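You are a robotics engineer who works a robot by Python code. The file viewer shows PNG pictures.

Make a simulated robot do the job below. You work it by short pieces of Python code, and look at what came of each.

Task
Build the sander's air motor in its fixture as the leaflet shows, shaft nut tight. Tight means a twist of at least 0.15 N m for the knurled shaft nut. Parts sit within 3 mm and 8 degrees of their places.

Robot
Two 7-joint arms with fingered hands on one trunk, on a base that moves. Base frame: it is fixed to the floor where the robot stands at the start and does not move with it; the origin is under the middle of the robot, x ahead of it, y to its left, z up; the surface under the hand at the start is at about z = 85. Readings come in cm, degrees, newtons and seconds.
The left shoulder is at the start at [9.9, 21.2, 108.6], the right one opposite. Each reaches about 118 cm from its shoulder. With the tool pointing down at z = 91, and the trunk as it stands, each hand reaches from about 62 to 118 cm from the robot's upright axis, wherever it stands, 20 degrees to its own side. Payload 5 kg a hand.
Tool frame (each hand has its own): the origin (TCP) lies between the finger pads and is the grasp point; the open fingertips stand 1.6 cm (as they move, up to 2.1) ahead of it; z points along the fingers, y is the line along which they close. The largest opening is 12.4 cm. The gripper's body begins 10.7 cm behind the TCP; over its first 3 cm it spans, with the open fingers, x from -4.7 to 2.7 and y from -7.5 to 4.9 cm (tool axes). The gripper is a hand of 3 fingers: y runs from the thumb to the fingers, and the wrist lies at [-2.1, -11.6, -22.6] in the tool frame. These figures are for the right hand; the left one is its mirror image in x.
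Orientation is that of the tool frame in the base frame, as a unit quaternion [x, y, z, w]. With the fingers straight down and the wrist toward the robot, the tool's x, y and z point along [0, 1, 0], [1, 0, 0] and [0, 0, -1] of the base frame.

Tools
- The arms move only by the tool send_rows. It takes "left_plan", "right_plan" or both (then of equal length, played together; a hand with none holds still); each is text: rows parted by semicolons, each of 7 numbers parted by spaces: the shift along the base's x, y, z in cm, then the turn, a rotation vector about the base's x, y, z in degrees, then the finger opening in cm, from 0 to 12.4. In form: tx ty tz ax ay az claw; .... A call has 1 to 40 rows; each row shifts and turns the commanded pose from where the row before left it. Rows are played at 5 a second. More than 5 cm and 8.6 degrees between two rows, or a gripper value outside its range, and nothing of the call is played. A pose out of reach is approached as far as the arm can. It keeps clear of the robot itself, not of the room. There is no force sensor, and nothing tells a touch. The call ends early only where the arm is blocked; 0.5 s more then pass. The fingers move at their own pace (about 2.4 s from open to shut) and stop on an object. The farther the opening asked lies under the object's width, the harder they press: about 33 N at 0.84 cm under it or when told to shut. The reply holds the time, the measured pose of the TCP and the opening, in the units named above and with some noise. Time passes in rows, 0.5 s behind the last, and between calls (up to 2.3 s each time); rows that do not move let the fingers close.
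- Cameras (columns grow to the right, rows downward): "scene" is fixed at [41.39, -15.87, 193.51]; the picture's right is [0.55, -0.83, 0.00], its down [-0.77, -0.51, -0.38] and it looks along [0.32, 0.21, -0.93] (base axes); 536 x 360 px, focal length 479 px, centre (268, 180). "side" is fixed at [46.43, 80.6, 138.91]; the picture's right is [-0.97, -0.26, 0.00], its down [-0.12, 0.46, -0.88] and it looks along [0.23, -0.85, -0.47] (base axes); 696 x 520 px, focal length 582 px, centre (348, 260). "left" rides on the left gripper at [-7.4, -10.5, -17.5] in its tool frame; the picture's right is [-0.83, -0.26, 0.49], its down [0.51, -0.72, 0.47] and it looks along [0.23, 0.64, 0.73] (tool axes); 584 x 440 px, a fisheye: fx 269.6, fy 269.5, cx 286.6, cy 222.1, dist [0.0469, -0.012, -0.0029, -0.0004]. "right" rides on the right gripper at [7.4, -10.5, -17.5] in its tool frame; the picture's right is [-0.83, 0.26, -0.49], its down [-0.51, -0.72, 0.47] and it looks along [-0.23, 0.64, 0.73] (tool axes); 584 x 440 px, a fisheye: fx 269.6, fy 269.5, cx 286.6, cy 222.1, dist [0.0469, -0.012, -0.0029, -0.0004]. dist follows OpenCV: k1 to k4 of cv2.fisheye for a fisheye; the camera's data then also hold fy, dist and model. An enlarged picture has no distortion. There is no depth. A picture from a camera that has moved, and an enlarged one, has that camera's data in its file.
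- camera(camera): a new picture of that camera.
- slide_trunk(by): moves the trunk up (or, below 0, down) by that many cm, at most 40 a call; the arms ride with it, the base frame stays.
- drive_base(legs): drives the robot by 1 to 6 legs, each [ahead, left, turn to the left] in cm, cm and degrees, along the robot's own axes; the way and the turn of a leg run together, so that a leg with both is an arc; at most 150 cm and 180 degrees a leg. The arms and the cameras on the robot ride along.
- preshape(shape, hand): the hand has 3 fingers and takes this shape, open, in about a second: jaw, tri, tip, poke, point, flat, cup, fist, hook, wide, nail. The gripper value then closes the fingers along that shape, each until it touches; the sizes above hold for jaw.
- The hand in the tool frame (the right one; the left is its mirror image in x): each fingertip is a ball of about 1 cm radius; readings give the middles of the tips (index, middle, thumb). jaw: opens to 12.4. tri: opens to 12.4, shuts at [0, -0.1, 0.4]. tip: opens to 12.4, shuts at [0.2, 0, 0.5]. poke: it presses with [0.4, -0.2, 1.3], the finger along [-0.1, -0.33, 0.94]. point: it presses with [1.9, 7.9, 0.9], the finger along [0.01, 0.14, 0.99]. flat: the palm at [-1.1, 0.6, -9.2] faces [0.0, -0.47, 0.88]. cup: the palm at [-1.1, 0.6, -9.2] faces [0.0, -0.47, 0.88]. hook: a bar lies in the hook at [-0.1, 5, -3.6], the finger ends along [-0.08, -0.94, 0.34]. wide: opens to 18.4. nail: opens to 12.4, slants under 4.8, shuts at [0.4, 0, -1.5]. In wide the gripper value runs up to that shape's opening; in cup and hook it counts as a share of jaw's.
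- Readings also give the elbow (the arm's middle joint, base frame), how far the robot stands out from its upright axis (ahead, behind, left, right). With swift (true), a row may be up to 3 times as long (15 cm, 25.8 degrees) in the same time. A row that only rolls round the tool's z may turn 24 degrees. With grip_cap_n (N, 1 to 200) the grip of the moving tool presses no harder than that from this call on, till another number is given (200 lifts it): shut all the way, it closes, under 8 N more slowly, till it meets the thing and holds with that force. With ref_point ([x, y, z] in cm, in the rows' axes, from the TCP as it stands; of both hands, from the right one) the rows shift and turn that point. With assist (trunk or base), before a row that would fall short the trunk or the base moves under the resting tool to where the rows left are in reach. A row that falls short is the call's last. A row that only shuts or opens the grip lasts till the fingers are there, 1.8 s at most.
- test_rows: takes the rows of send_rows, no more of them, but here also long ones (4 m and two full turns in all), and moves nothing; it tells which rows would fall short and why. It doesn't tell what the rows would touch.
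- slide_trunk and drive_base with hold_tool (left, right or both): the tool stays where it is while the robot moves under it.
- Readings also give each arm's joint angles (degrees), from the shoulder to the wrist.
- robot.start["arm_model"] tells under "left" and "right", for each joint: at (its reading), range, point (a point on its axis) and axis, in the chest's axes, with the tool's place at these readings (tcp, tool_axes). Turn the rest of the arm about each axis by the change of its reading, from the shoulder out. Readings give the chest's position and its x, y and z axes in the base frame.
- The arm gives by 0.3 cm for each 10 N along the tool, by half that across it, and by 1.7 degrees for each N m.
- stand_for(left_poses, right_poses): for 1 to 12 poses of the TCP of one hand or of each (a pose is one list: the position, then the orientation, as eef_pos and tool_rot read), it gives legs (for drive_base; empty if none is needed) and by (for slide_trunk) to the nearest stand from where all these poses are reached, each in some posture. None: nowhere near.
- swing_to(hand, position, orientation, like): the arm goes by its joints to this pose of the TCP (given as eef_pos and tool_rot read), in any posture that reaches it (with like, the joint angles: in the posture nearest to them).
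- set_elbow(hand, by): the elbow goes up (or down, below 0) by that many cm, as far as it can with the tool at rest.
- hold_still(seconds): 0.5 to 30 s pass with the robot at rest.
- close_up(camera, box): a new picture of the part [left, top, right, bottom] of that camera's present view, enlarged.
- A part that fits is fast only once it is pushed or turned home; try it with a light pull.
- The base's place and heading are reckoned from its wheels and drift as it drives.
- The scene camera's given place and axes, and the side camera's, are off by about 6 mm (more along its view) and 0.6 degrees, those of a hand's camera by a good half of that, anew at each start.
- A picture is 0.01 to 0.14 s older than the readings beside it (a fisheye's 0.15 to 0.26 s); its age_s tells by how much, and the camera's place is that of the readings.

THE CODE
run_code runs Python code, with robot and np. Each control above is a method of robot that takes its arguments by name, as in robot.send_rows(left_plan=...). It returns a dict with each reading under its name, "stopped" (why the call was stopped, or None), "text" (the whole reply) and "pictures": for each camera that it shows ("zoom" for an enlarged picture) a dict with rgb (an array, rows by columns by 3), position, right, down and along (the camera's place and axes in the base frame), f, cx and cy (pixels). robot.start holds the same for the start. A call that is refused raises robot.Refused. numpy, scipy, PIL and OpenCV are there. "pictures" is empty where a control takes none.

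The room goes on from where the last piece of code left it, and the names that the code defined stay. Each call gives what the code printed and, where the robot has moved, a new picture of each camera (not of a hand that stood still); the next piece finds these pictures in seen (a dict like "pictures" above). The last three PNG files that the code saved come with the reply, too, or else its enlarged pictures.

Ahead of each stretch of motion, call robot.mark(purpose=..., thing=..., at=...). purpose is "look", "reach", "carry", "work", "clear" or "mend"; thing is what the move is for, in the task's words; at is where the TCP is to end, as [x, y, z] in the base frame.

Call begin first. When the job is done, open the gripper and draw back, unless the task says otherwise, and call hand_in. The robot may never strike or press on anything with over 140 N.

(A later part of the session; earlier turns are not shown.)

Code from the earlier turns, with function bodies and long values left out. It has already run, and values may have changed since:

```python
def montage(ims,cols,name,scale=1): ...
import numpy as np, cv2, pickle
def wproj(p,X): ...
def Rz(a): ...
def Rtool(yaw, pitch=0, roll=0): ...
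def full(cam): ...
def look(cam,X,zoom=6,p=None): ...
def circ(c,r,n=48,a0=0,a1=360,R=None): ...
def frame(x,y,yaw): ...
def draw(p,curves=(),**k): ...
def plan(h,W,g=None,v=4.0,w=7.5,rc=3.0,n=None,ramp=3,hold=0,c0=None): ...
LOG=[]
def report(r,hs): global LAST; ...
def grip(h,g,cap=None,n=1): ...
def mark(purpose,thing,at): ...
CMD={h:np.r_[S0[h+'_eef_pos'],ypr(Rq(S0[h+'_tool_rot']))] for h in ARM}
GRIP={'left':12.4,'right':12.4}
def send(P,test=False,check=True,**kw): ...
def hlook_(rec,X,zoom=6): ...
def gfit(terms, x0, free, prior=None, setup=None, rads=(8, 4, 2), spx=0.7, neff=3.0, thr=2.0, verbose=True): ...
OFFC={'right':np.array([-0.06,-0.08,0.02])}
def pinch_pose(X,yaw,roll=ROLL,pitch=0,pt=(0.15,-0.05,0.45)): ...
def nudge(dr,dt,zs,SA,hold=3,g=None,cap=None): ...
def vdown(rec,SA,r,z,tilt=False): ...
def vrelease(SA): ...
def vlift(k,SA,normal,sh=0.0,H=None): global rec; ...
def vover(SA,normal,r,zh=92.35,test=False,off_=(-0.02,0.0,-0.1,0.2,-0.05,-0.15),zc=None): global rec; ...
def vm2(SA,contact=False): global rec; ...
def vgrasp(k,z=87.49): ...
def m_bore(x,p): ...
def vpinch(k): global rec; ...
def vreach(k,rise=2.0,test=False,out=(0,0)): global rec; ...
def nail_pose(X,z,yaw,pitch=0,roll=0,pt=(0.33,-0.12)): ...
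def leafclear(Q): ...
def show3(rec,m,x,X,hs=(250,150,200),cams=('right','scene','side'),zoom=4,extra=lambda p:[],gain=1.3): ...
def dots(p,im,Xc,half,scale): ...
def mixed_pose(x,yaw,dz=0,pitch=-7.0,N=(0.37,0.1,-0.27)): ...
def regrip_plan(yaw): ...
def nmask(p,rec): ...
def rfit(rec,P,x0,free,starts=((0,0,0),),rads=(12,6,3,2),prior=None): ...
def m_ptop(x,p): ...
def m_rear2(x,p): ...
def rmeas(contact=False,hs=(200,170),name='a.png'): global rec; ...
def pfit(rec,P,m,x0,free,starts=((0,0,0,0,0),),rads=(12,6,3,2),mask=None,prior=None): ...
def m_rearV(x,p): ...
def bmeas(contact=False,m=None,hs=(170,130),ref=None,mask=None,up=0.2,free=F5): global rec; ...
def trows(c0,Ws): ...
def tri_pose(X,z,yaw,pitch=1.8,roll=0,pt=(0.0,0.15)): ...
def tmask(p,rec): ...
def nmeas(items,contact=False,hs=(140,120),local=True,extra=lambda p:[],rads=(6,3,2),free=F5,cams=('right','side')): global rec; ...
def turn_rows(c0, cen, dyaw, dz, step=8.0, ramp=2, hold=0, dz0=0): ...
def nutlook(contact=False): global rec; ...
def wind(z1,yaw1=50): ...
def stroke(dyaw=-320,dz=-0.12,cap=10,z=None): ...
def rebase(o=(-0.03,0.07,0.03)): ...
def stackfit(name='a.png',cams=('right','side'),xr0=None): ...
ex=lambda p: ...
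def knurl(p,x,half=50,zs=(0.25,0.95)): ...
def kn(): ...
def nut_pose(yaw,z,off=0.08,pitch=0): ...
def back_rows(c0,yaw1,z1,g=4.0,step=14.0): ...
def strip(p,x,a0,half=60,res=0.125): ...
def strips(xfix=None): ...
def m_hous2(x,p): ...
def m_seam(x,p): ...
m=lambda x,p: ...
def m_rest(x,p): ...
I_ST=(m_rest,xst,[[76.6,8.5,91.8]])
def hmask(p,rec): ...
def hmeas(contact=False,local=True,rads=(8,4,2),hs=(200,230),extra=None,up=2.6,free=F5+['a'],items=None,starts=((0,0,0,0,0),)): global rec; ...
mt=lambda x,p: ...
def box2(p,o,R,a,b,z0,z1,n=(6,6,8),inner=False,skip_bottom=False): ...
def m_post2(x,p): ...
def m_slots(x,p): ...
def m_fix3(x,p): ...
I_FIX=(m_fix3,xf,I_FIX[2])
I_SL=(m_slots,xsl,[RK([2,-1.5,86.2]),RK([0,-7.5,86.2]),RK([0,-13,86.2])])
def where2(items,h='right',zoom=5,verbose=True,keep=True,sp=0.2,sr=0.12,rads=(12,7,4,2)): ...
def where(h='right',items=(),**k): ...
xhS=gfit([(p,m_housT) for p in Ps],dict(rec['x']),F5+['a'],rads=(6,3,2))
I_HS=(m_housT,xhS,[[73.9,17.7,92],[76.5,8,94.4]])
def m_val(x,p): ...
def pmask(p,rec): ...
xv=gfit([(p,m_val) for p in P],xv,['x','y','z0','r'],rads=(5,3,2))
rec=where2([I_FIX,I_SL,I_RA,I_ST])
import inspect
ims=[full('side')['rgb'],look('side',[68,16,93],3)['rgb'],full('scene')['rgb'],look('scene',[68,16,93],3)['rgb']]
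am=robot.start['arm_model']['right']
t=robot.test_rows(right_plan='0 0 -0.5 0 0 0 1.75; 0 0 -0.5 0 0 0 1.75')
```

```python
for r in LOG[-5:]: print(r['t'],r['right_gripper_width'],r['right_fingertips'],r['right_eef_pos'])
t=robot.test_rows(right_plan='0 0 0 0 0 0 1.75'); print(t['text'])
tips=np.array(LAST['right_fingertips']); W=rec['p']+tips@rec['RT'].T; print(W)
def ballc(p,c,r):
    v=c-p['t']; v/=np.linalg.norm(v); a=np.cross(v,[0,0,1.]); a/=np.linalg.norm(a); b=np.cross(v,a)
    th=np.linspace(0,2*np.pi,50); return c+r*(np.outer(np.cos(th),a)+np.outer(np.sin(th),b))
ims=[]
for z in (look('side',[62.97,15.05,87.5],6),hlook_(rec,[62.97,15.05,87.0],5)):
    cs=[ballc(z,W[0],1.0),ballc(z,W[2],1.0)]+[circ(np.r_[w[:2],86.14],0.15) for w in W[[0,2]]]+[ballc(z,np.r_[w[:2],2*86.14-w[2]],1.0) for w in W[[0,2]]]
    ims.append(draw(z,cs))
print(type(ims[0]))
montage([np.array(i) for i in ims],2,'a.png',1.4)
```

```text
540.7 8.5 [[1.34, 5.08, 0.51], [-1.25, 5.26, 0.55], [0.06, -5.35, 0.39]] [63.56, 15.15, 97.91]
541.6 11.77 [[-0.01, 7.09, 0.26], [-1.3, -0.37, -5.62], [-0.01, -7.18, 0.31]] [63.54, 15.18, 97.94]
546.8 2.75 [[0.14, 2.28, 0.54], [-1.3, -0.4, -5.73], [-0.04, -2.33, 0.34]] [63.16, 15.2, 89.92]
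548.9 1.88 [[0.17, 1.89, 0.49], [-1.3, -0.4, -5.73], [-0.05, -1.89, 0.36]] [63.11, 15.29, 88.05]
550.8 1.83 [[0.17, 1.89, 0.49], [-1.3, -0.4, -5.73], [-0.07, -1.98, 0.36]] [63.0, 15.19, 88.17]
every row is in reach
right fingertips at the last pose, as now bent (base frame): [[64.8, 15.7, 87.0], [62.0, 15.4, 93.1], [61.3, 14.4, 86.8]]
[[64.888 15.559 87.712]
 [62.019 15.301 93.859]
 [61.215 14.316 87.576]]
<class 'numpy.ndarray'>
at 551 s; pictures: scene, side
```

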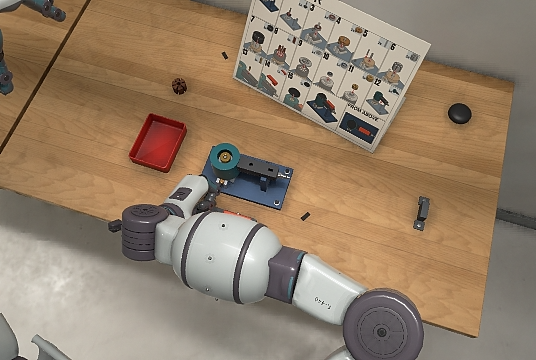

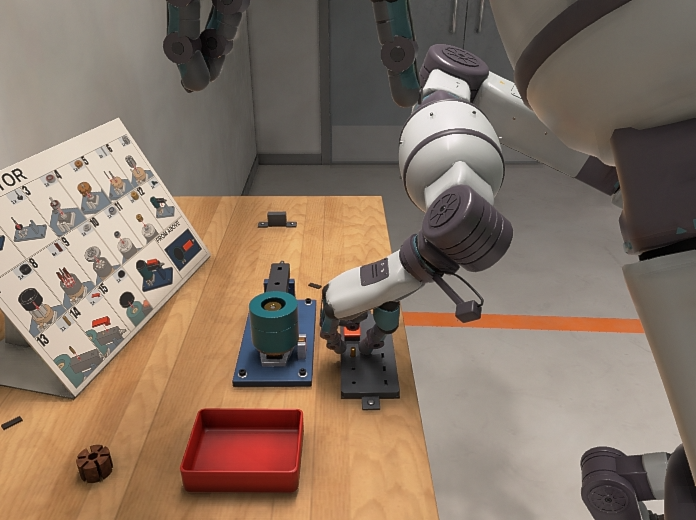

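View /workdir/runs/start0/a.png

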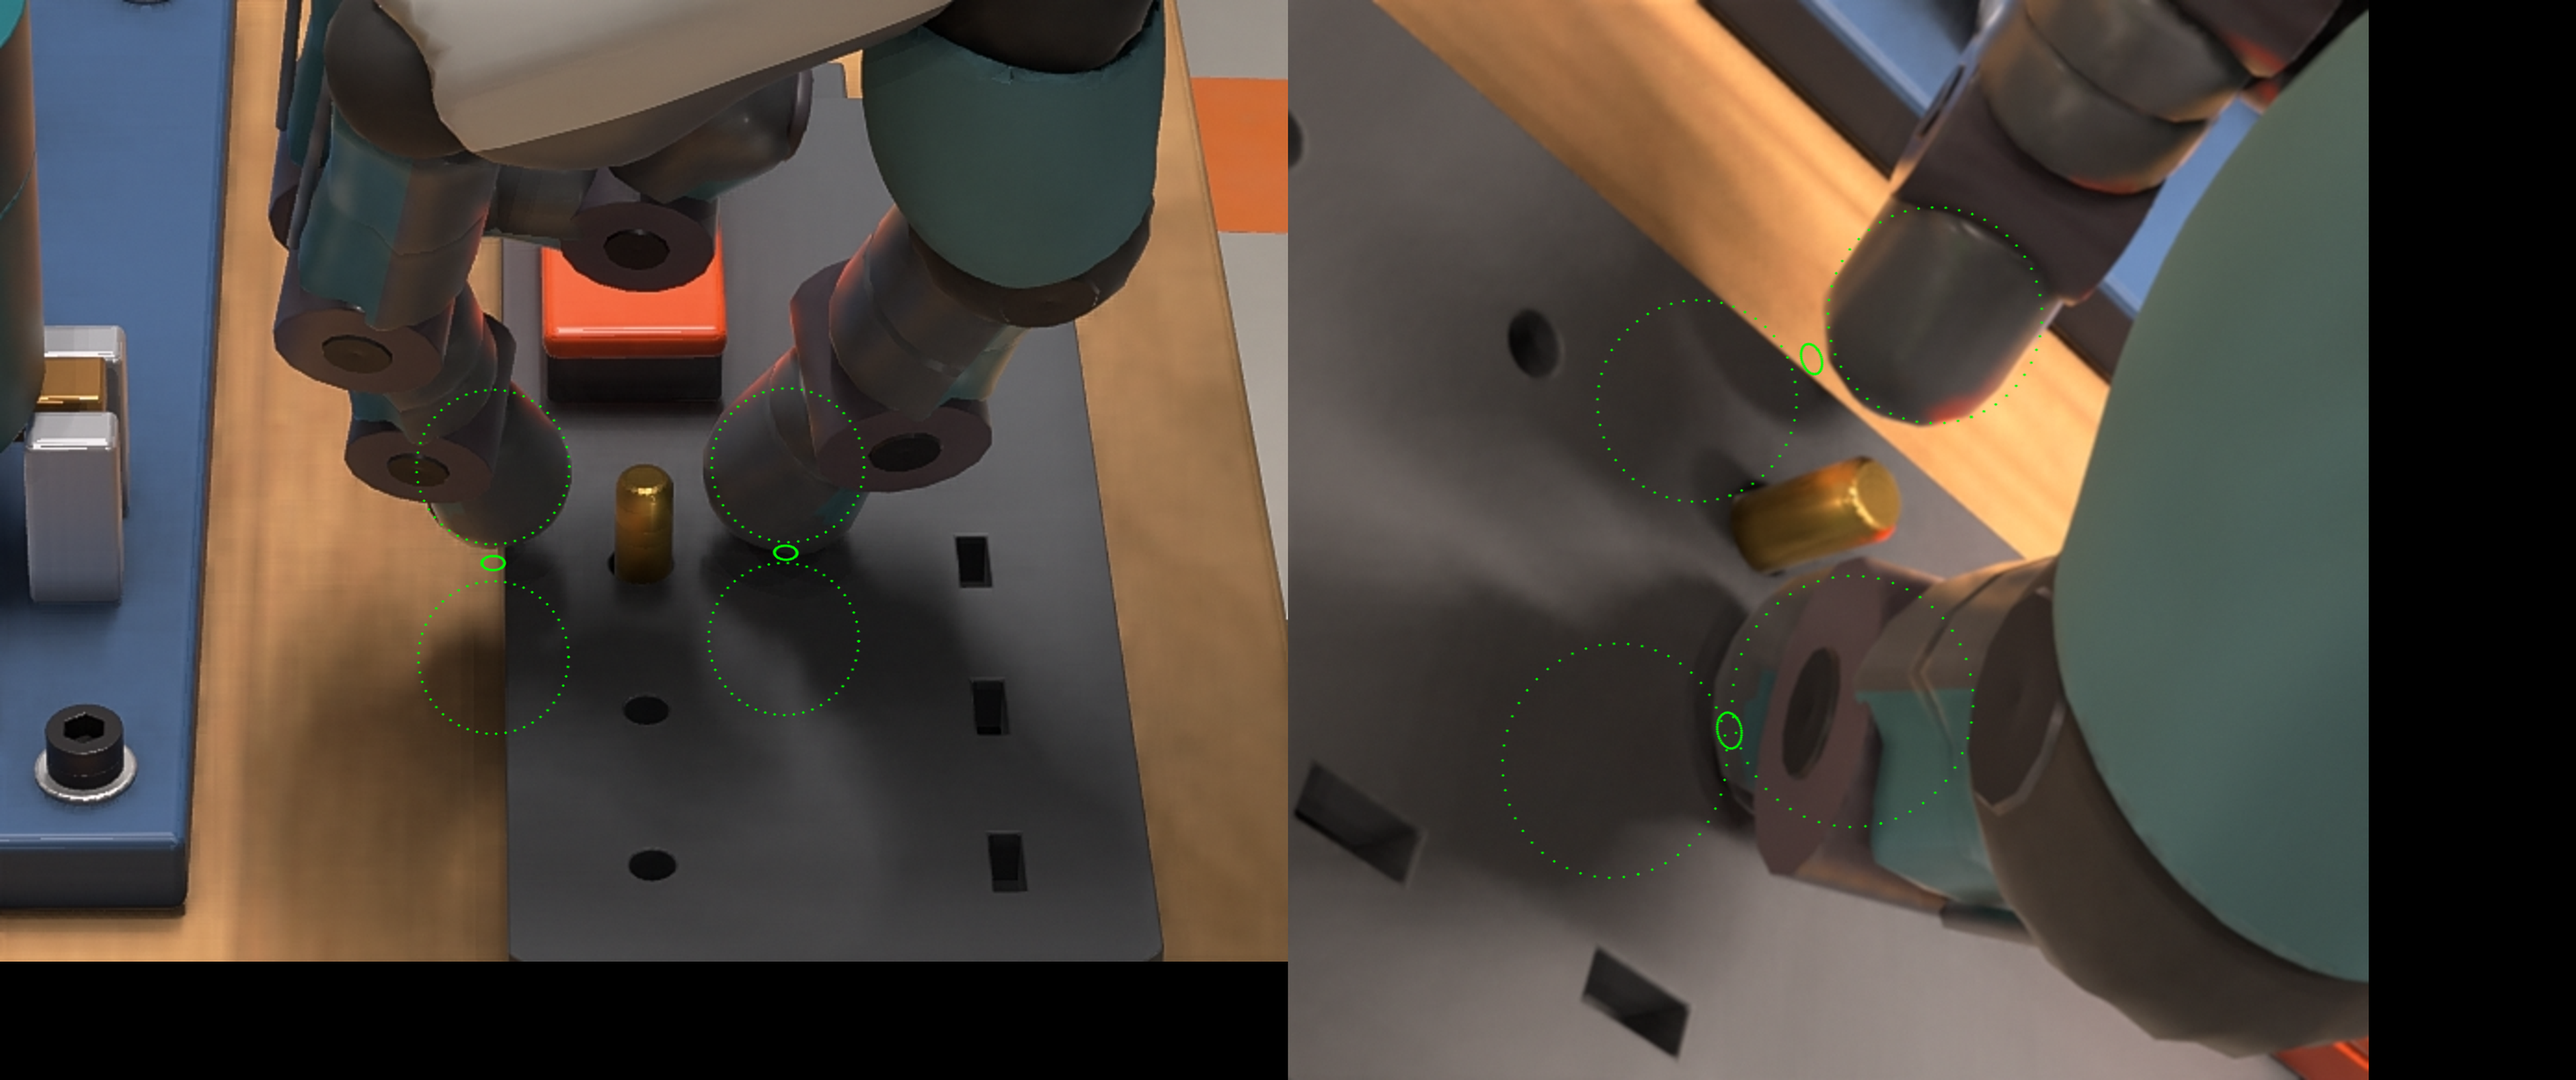

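```python
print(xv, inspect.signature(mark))
CMD['right'][2]=87.29; OFFC['right']=np.array([0.0,0.0,0.03])
PT=(0.15,-0.06,0.43)
XV=np.array([xv['x'],xv['y'],87.40])
tgt=pinch_pose(XV,16,0,2.7,PT); print(tgt)
c0=CMD['right'].copy()
p0=c0[:3]+Rtool(*c0[3:])@np.array(PT); print(p0)
rows=[]
for s,z in ((0,87.35),(0.1,87.8),(0.35,87.9),(0.65,87.9),(0.9,87.8),(1,87.6),(1,87.45),(1,87.40),(1,87.40),(1,87.40),(1,87.40)):
    ang=c0[3:]+(tgt[3:]-c0[3:])*s; X=np.r_[p0[:2]+(XV[:2]-p0[:2])*s,z]
    rows.append(np.r_[X-Rtool(*ang)@np.array(PT),ang])
Q=np.array(rows); print(Q.round(2))
robot.mark(purpose='reach',thing='valve pin',at=[float(v) for v in tgt[:3]])
r=send({'right':(Q,np.full(len(Q),GRIP['right']))})
rec=where2([I_FIX,I_SL,I_ST,I_HS])
print(LAST['right_fingertips']); W=rec['p']+np.array(LAST['right_fingertips'])@rec['RT'].T; print(W)
ims=[look('side',[62.97,15.05,87.5],6)['rgb'],hlook_(rec,[62.97,15.05,87.0],5)['rgb']]
montage(ims,2,'a.png',1.4)
```

```text
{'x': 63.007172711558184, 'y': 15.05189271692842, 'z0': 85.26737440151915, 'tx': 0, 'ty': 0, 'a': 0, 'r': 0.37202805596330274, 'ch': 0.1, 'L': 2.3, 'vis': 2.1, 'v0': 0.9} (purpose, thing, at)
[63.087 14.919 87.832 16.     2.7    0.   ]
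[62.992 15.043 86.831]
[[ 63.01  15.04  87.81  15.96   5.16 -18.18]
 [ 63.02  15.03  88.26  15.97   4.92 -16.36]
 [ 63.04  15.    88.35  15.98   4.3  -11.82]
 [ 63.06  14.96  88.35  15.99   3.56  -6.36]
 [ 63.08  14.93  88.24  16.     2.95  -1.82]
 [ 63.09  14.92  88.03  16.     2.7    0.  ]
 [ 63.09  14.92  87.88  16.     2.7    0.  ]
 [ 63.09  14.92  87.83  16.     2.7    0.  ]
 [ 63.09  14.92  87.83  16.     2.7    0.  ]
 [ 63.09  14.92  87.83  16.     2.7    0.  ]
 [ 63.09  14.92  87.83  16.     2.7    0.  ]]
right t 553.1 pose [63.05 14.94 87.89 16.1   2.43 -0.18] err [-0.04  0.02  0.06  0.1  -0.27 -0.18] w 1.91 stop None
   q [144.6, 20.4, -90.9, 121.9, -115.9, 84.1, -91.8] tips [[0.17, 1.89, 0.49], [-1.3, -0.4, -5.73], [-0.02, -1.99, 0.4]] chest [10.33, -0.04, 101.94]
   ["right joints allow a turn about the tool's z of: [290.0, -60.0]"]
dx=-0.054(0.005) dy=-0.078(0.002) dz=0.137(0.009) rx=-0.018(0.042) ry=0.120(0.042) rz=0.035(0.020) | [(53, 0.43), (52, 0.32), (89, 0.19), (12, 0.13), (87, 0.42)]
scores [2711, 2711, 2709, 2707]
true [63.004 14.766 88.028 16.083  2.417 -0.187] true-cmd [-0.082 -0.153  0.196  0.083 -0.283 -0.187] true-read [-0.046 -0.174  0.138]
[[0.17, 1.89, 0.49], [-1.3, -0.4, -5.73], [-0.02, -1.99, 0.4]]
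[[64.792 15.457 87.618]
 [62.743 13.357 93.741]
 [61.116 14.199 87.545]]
at 553 s; pictures: scene, right, side, a.png
```

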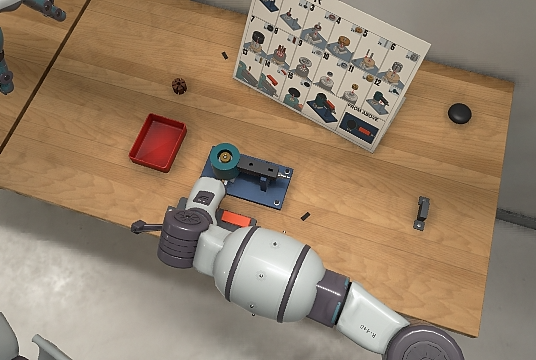

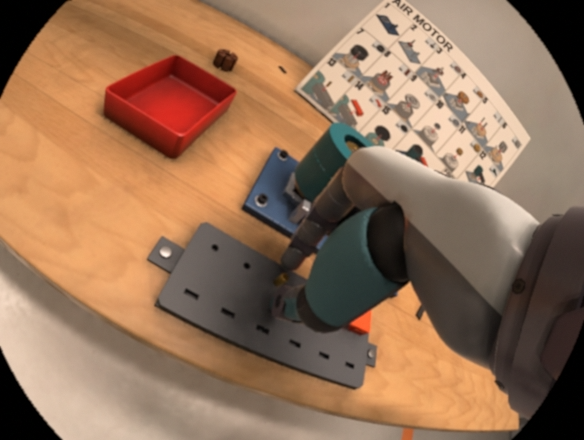

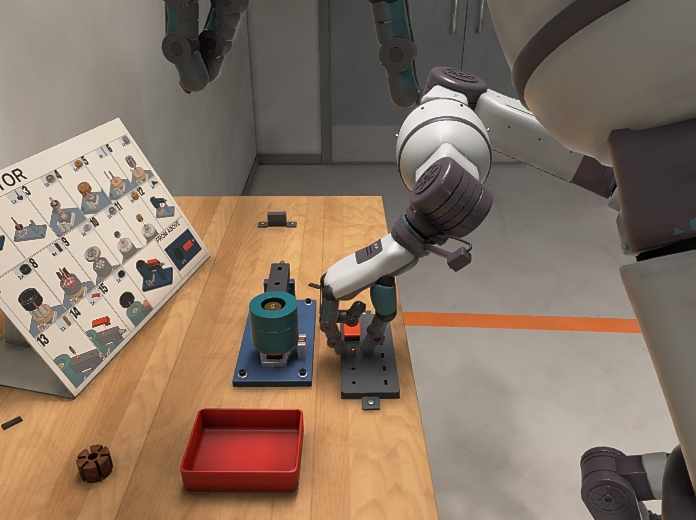

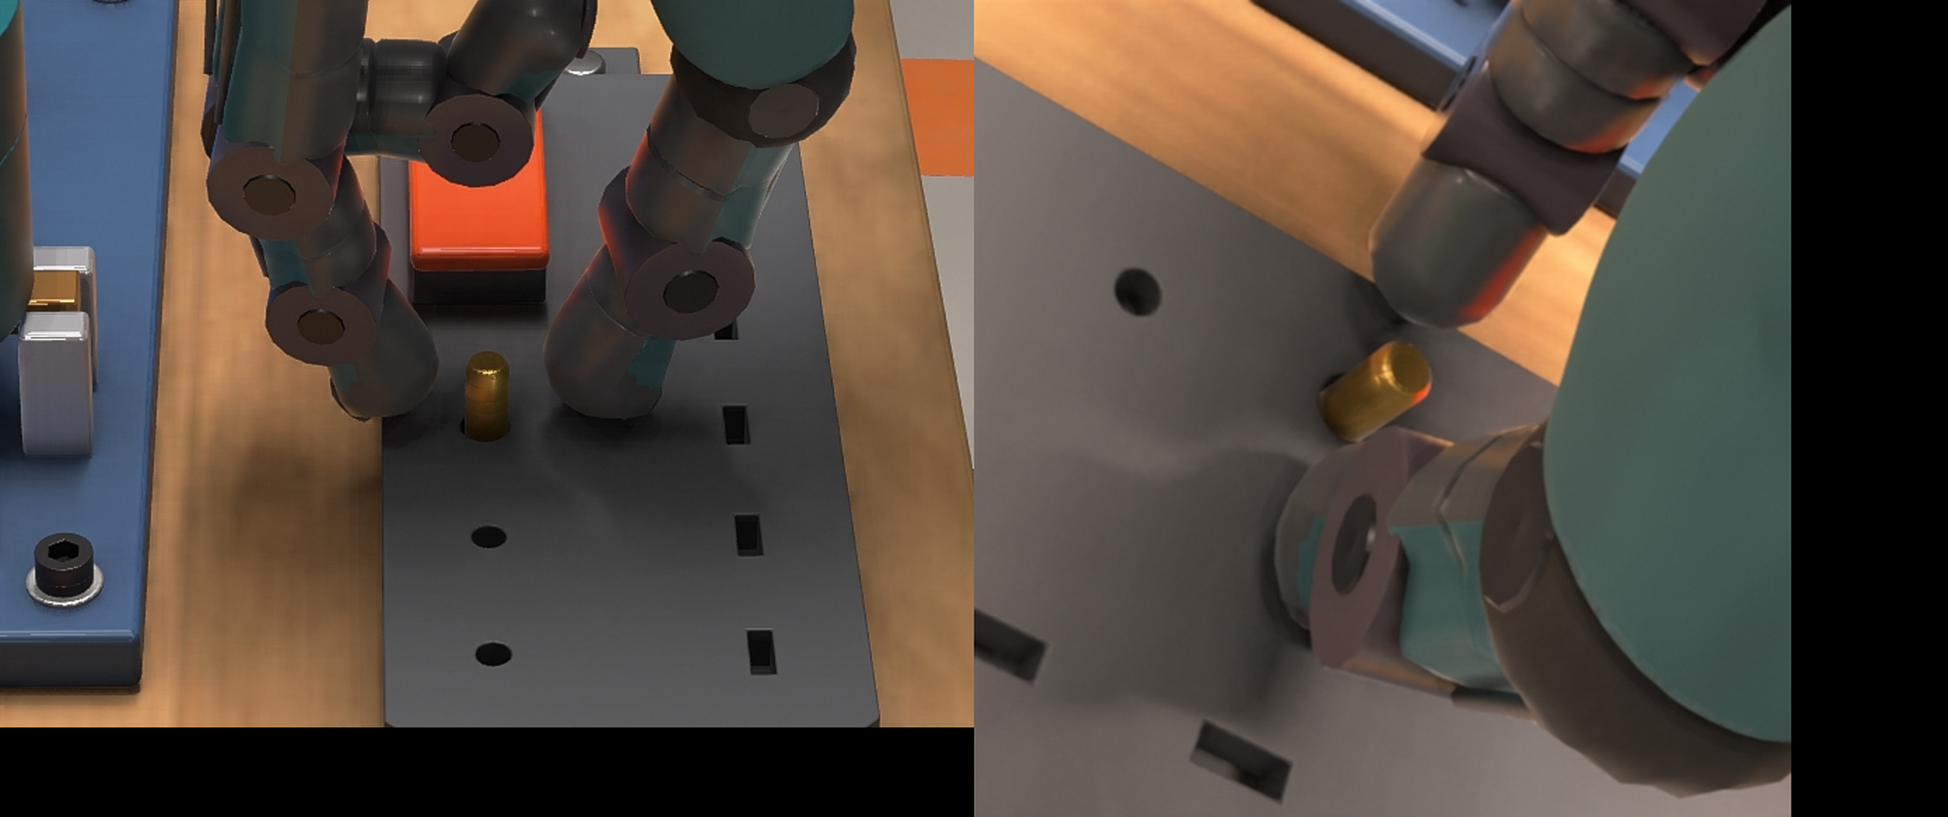

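```python
print(xv)
c0=CMD['right'].copy()
d=np.array([0.04,0.13,0])
rows=[c0+np.r_[d*s+[0,0,z],0,-0.6*s,0] for s,z in ((0.3,0.25),(1,0.3),(1,0.15),(1,0.05),(1,0.05))]
Q=np.array(rows)
r=send({'right':(Q,np.array([1.75,1.5,1.3,1.3,1.3]))},grip_cap_n=5)
grip('right',0,5,3)
print(LAST['right_fingertips'],LAST['right_gripper_width'])
rec=where2([I_FIX,I_SL,I_ST,I_HS])
W=rec['p']+np.array(LAST['right_fingertips'])@rec['RT'].T; print(W)
ims=[look('side',[62.97,15.05,87.5],6)['rgb'],hlook_(rec,[62.97,15.05,87.0],5)['rgb']]
montage(ims,2,'a.png',1.4)
```

```text
{'x': 63.007172711558184, 'y': 15.05189271692842, 'z0': 85.26737440151915, 'tx': 0, 'ty': 0, 'a': 0, 'r': 0.37202805596330274, 'ch': 0.1, 'L': 2.3, 'vis': 2.1, 'v0': 0.9}
right t 554.6 pose [63.09 15.19 88.04 16.1   1.81  0.07] err [-0.04  0.14  0.16  0.1  -0.29  0.07] w 1.33 stop None
   q [144.4, 20.3, -90.7, 121.3, -115.3, 83.9, -92.2] tips [[0.31, 1.56, 0.55], [-1.27, -0.37, -5.92], [-0.04, -1.48, 0.37]] chest [10.33, -0.04, 101.94]
   ["right joints allow a turn about the tool's z of: [290.0, -60.0]"]
right t 556.2 pose [63.08 15.19 88.03 16.1   1.81  0.07] err [-0.05  0.14  0.15  0.1  -0.29  0.07] w 0.43 stop None
   q [144.4, 20.3, -90.7, 121.3, -115.3, 83.9, -92.2] tips [[0.25, 1.17, 0.49], [-1.29, -0.36, -6.66], [-0.1, -1.26, 0.33]] chest [10.33, -0.04, 101.94]
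   ["right joints allow a turn about the tool's z of: [290.0, -60.0]"]
[[0.25, 1.17, 0.49], [-1.29, -0.36, -6.66], [-0.1, -1.26, 0.33]] 0.43
dx=0.072(0.005) dy=0.012(0.002) dz=-0.062(0.008) rx=-0.085(0.040) ry=0.089(0.041) rz=0.009(0.019) | [(52, 0.37), (52, 0.25), (88, 0.23), (15, 0.34), (85, 0.34)]
scores [2714, 2714, 2714, 2713]
true [63.124 14.97  88.007 16.062  1.8    0.074] true-cmd [-0.003 -0.079  0.125  0.062 -0.3    0.074] true-read [ 0.044 -0.22  -0.023]
[[64.193 15.538 87.554]
 [62.936 13.564 94.651]
 [61.951 14.528 87.637]]
at 556 s; pictures: scene, right, side, a.png
```

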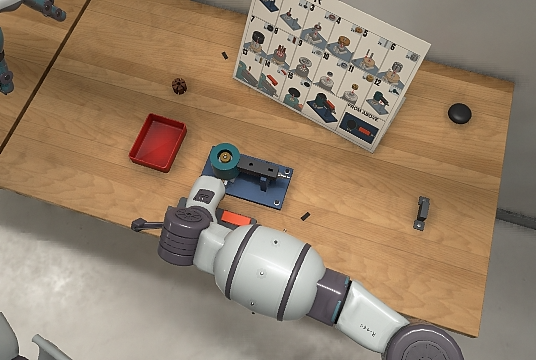

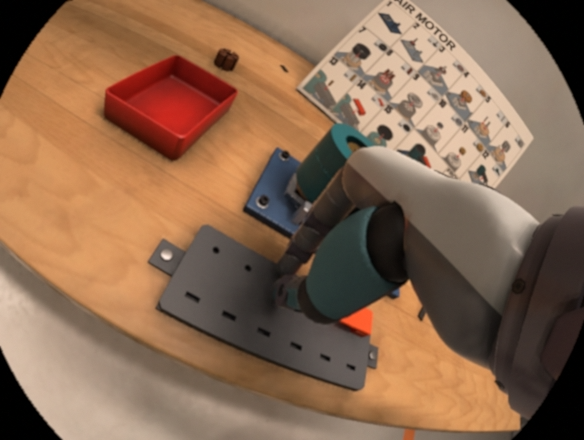

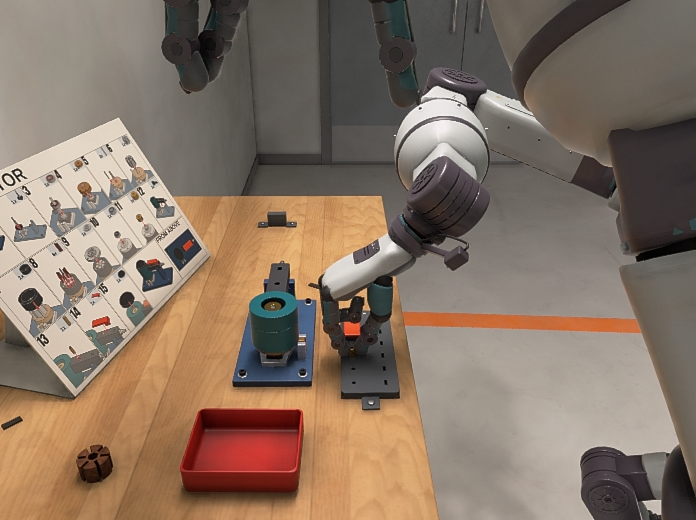

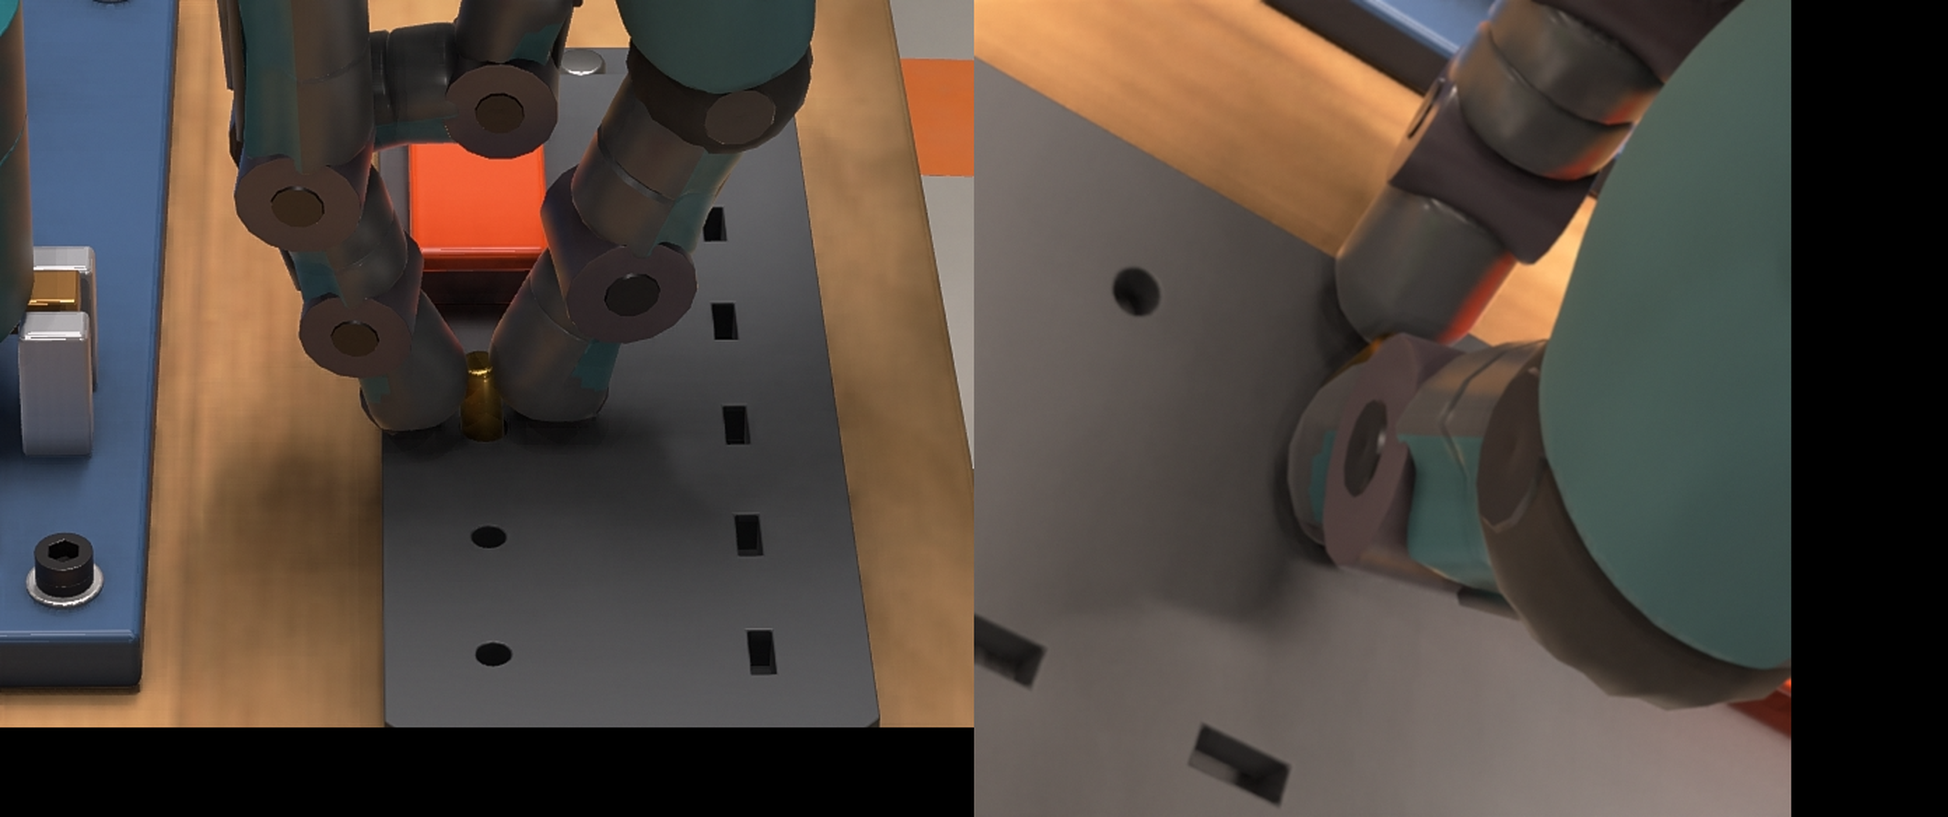

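```python
z0=look('side',[62.97,15.05,87.5],6); recG=rec
robot.mark(purpose='carry',thing='valve pin',at=[75.6,11.7,96.4])
r=nudge(0,0,[0.2,0.5],0,hold=5)
rec=where2([I_FIX,I_SL,I_ST,I_HS])
z1=look('side',[62.97,15.05,87.5],6)
cr=lambda z:cv2.resize(z['rgb'][190:350,268:428],None,fx=5,fy=5,interpolation=cv2.INTER_CUBIC)
gm=lambda a:(255*(a/255.)**0.6).astype(np.uint8)
montage([gm(cr(z0)),gm(cr(z1))],2,'a.png',1.0)
```

```text
right t 557.7 pose [63.14 15.15 88.31 16.1   1.81  0.07] err [ 0.01  0.1  -0.07  0.1  -0.29  0.07] w 0.43 stop None
   q [145.5, 20.3, -90.9, 121.2, -114.4, 83.5, -92.2] tips [[0.25, 1.17, 0.49], [-1.3, -0.38, -6.84], [-0.1, -1.26, 0.33]] chest [10.39, -0.0, 101.71]
   ["right joints allow a turn about the tool's z of: [290.0, -60.0]"]
dx=0.022(0.004) dy=-0.034(0.002) dz=0.040(0.008) rx=-0.049(0.041) ry=0.062(0.042) rz=-0.031(0.019) | [(52, 0.34), (52, 0.4), (92, 0.29), (18, 0.34), (80, 0.24)]
scores [2744, 2734, 2744, 2744]
true [63.144 14.941 88.463 16.069  1.787  0.097] true-cmd [ 0.017 -0.108  0.081  0.069 -0.313  0.097] true-read [ 0.004 -0.209  0.153]
at 558 s; pictures: scene, right, side, a.png
```

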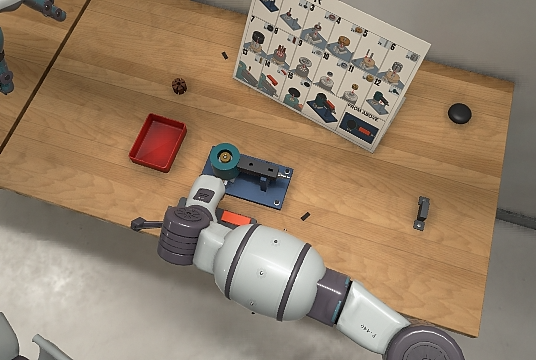

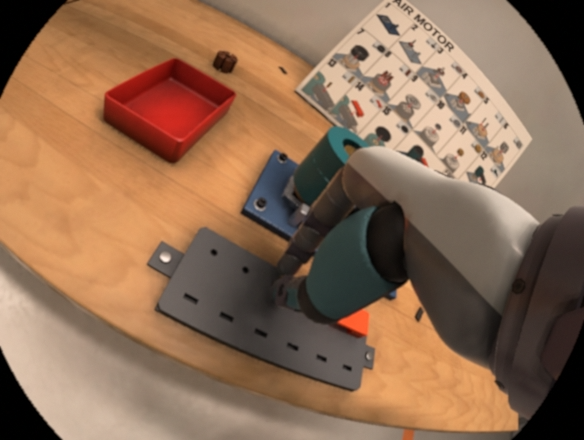

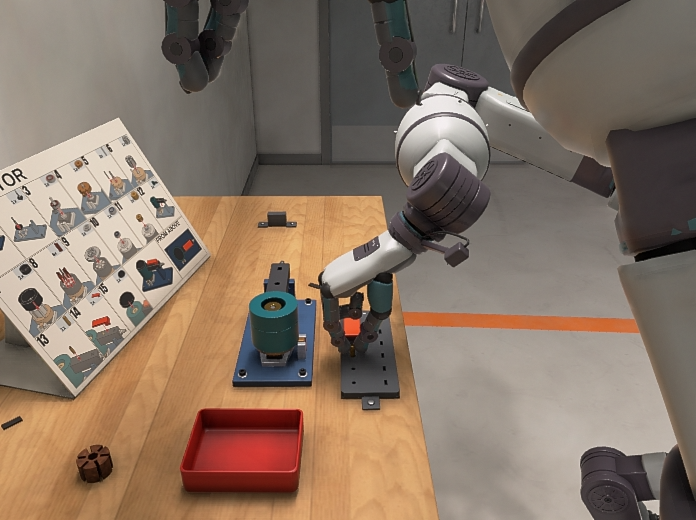

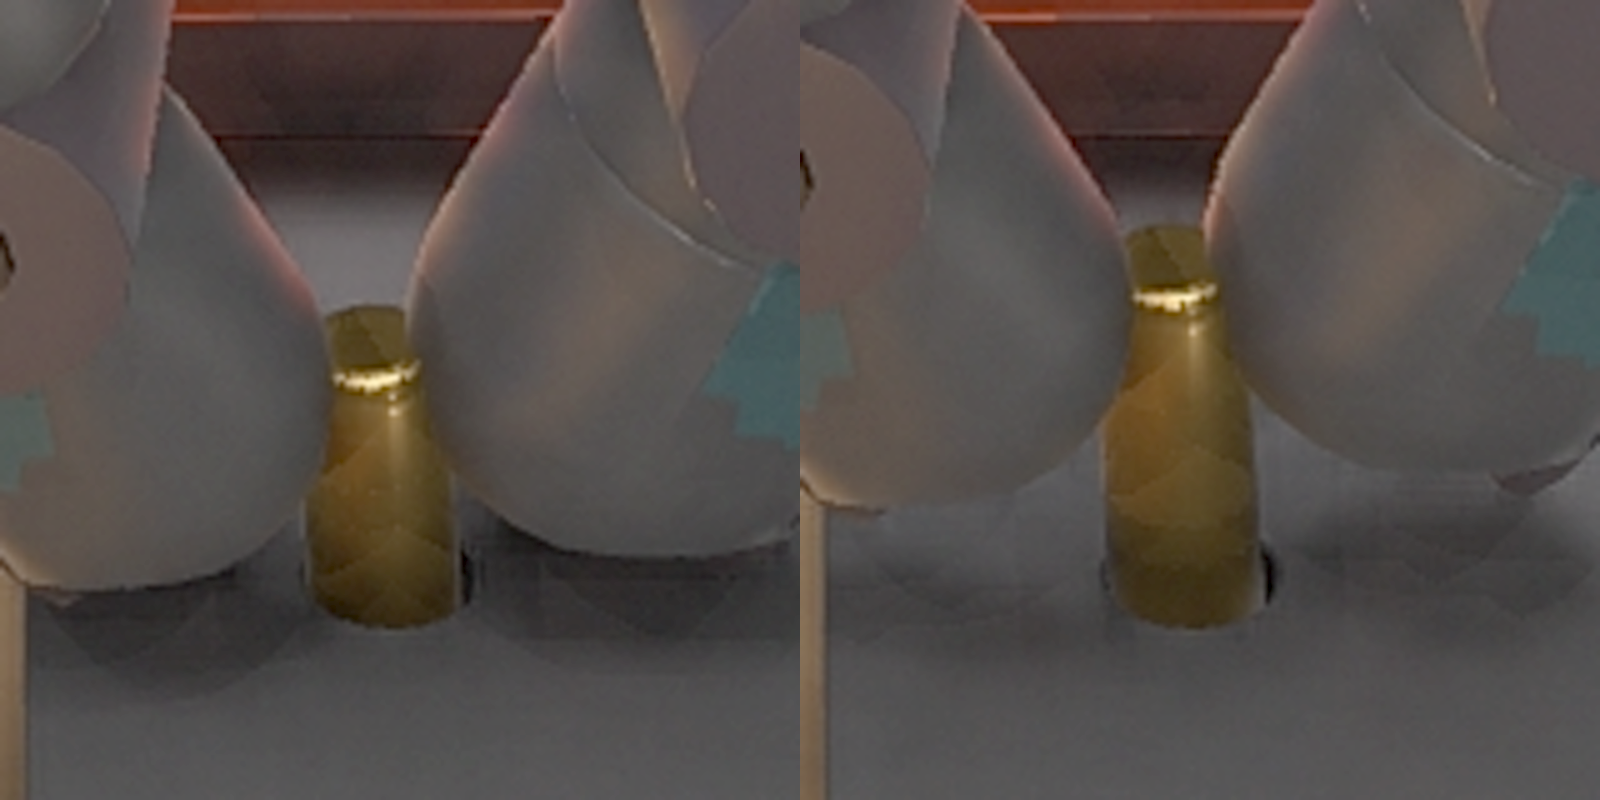

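```python
VALVE=False
PV=rec['RT'].T@(np.array([xv['x'],xv['y'],85.73])-rec['p']); print('pin end in tool',PV)
HF=frame(xhS['x'],xhS['y'],xhS['a']); print(HF)
def hloc(u,v,z): return np.r_[np.array([xhS['x'],xhS['y']])+(Rz(xhS['a'])@[u,v,0])[:2],z]
VH=hloc(0,-6.2,94.5); print(VH)
rebase((0.0,-0.08,0.06))
c0=CMD['right'].copy()
tg=pinch_pose(VH+[0,0,0.6],16,0,2.1,PV); tg[:3]-=[0,-0.05,0.05]; print(tg)
W=[c0+[0,0,3,0,0,0],np.r_[c0[:2]+[1.5,-0.8],97.5,c0[3:]],np.r_[tg[:2]-[3,-0.6],99.2,tg[3:]],tg+[0,0,0.8,0,0,0],tg]
Q,g=plan('right',W,v=2.2,rc=2.5,hold=4); print(len(Q)); print(Q[:,:3].round(2))
```

```text
pin end in tool [ 0.14  -0.186  2.729]
<function frame.<locals>.<lambda> at 0x7f7d57d93ba0>
[75.613 11.75  94.5  ]
[75.734 11.689 97.784 16.     2.1    0.   ]
17
[[63.14 15.02 88.75]
 [63.15 15.02 89.8 ]
 [63.29 14.94 91.54]
 [63.68 14.73 93.58]
 [64.2  14.47 95.59]
 [65.36 14.08 97.26]
 [67.22 13.6  98.04]
 [69.22 13.13 98.46]
 [71.22 12.65 98.86]
 [73.25 12.19 99.  ]
 [74.94 11.85 98.71]
 [75.73 11.69 98.13]
 [75.73 11.69 97.78]
 [75.73 11.69 97.78]
 [75.73 11.69 97.78]
 [75.73 11.69 97.78]
 [75.73 11.69 97.78]]
at 558 s; pictures: none, as the robot has not moved
```

```python
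r=send({'right':(Q,g)})
rec=where2([I_FIX,I_SL,I_ST,I_HS])
E=rec['p']+rec['RT']@PV; print('pin end',E,'hole',VH,E-VH)
zs=look('side',VH+[0,0,1],6)
ims=[draw(zs,[circ(VH,0.413),circ(E,0.3)]),draw(hlook_(rec,VH,5),[circ(VH,0.413),circ(E,0.3)]),look('scene',VH,6)['rgb'],gm(cv2.resize(zs['rgb'][190:330,278:418],None,fx=4,fy=4,interpolation=cv2.INTER_CUBIC))]
print([i.shape for i in ims])
ims=[cv2.resize(i,None,fx=700/i.shape[0],fy=700/i.shape[0],interpolation=cv2.INTER_AREA) for i in ims]
montage(ims,2,'a.png',0.95)
```

```text
right t 561.2 pose [75.6  11.81 97.87 16.1   1.81  0.07] err [-0.13  0.12  0.09  0.1  -0.29  0.07] w 0.29 stop None
   q [147.8, 23.1, -86.4, 103.9, -107.3, 80.2, -112.6] tips [[0.25, 1.17, 0.49], [-1.3, -0.41, -6.93], [0.06, -1.19, 0.45]] chest [10.41, -0.0, 101.66]
   ["right joints allow a turn about the tool's z of: [310.0, -40.0]"]
dx=0.031(0.010) dy=-0.054(0.006) dz=0.040(0.009) rx=-0.056(0.030) ry=0.126(0.042) rz=-0.029(0.013) | [(52, 0.29), (78, 0.13), (33, 0.19), (73, 0.96), (178, 0.58)]
scores [3643, 3634, 3633, 3618]
true [75.688 11.57  97.912 16.093  1.708  0.098] true-cmd [-0.046 -0.118  0.128  0.093 -0.392  0.098] true-read [ 0.088 -0.24   0.042]
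pin end [75.548 11.68  95.179] hole [75.613 11.75  94.5  ] [-0.065 -0.069  0.679]
[(1040, 1392, 3), (1168, 1168, 3), (360, 536, 3), (560, 560, 3)]
at 561 s; pictures: scene, right, side, a.png
```

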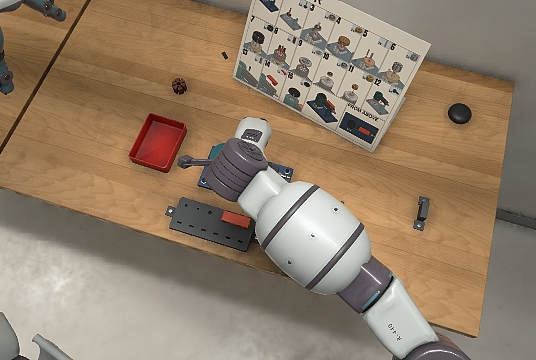

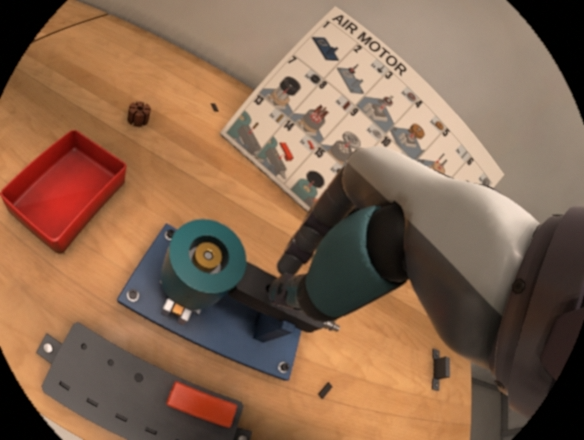

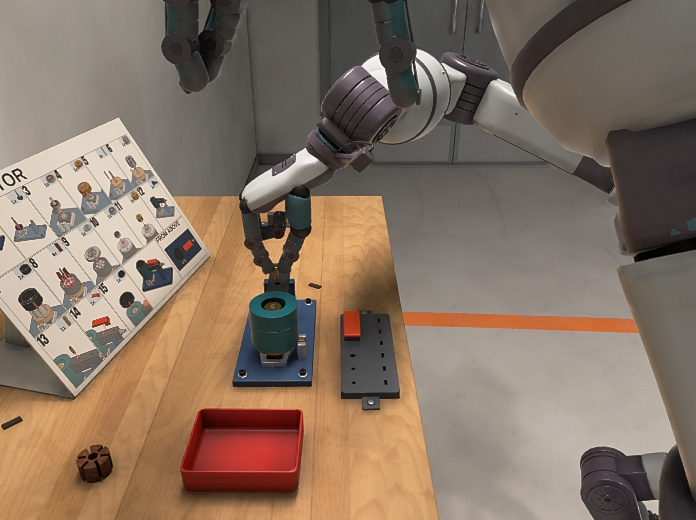

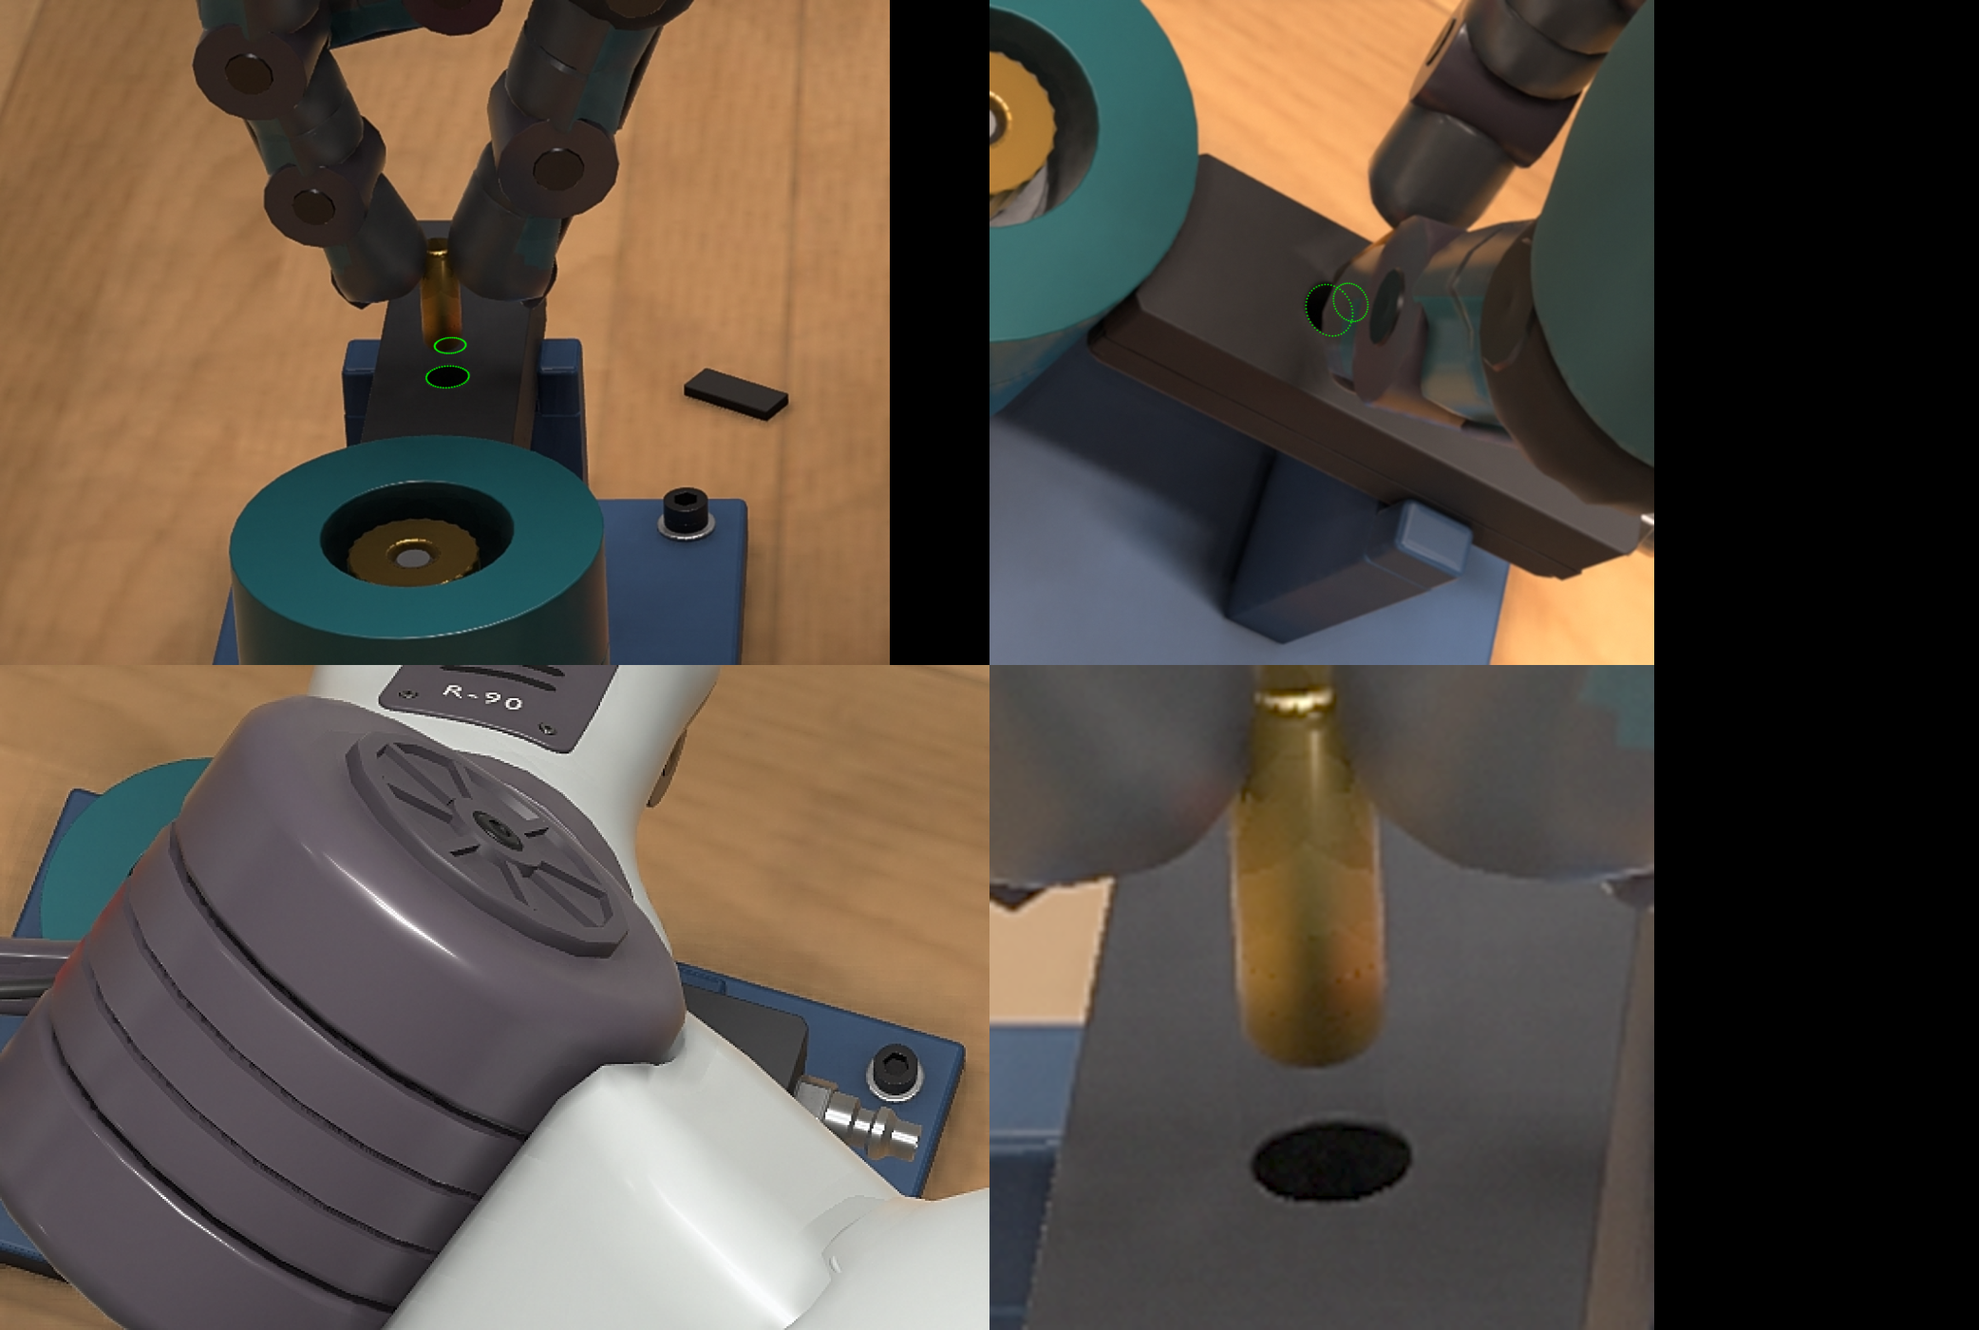

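```python
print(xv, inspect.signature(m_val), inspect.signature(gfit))
E2=rec['p']+rec['RT']@(PV+[0.08,0.15,0.06]); print(E2,E2-VH)
x=dict(xv,x=E2[0],y=E2[1],z0=E2[2],v0=0.15,vis=1.4)
cs=m_val(x,zs); print([np.shape(c) for c in cs])
def crop(z,cs,X,half=70,k=6,gam=0.6):
    u,v=np.round(wproj(z,np.array([X]))[0]).astype(int); x0,y0=max(u-half,0),max(v-half,0)
    im=(255*(z['rgb'][y0:y0+2*half,x0:x0+2*half]/255.)**gam).astype(np.uint8)
    im=cv2.resize(im,None,fx=k,fy=k,interpolation=cv2.INTER_CUBIC).copy()
    for c in cs:
        for p in wproj(z,np.array(c)): cv2.circle(im,(int((p[0]-x0+0.5)*k),int((p[1]-y0+0.5)*k)),1,(0,255,0),-1)
    return im
xf=gfit([(zs,lambda y,p:m_val(y,p))],x,['x','z0','ty'],rads=(6,4,2)); print(xf)
montage([crop(zs,cs+[circ(VH,0.413)],VH+[0,0,1.4]),crop(zs,m_val(xf,zs),VH+[0,0,1.4])],2,'a.png')
```

```text
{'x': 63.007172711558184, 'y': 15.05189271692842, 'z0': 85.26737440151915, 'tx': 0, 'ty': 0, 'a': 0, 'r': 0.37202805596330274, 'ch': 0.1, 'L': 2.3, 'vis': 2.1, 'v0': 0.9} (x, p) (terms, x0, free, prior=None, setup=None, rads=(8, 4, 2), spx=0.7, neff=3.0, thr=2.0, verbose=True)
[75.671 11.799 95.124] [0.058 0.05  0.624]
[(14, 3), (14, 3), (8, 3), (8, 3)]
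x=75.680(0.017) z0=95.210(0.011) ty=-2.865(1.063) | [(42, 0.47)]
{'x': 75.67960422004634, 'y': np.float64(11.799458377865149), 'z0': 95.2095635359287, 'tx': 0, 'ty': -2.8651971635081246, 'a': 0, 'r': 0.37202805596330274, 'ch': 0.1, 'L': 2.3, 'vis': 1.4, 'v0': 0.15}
at 561 s; pictures: a.png
```

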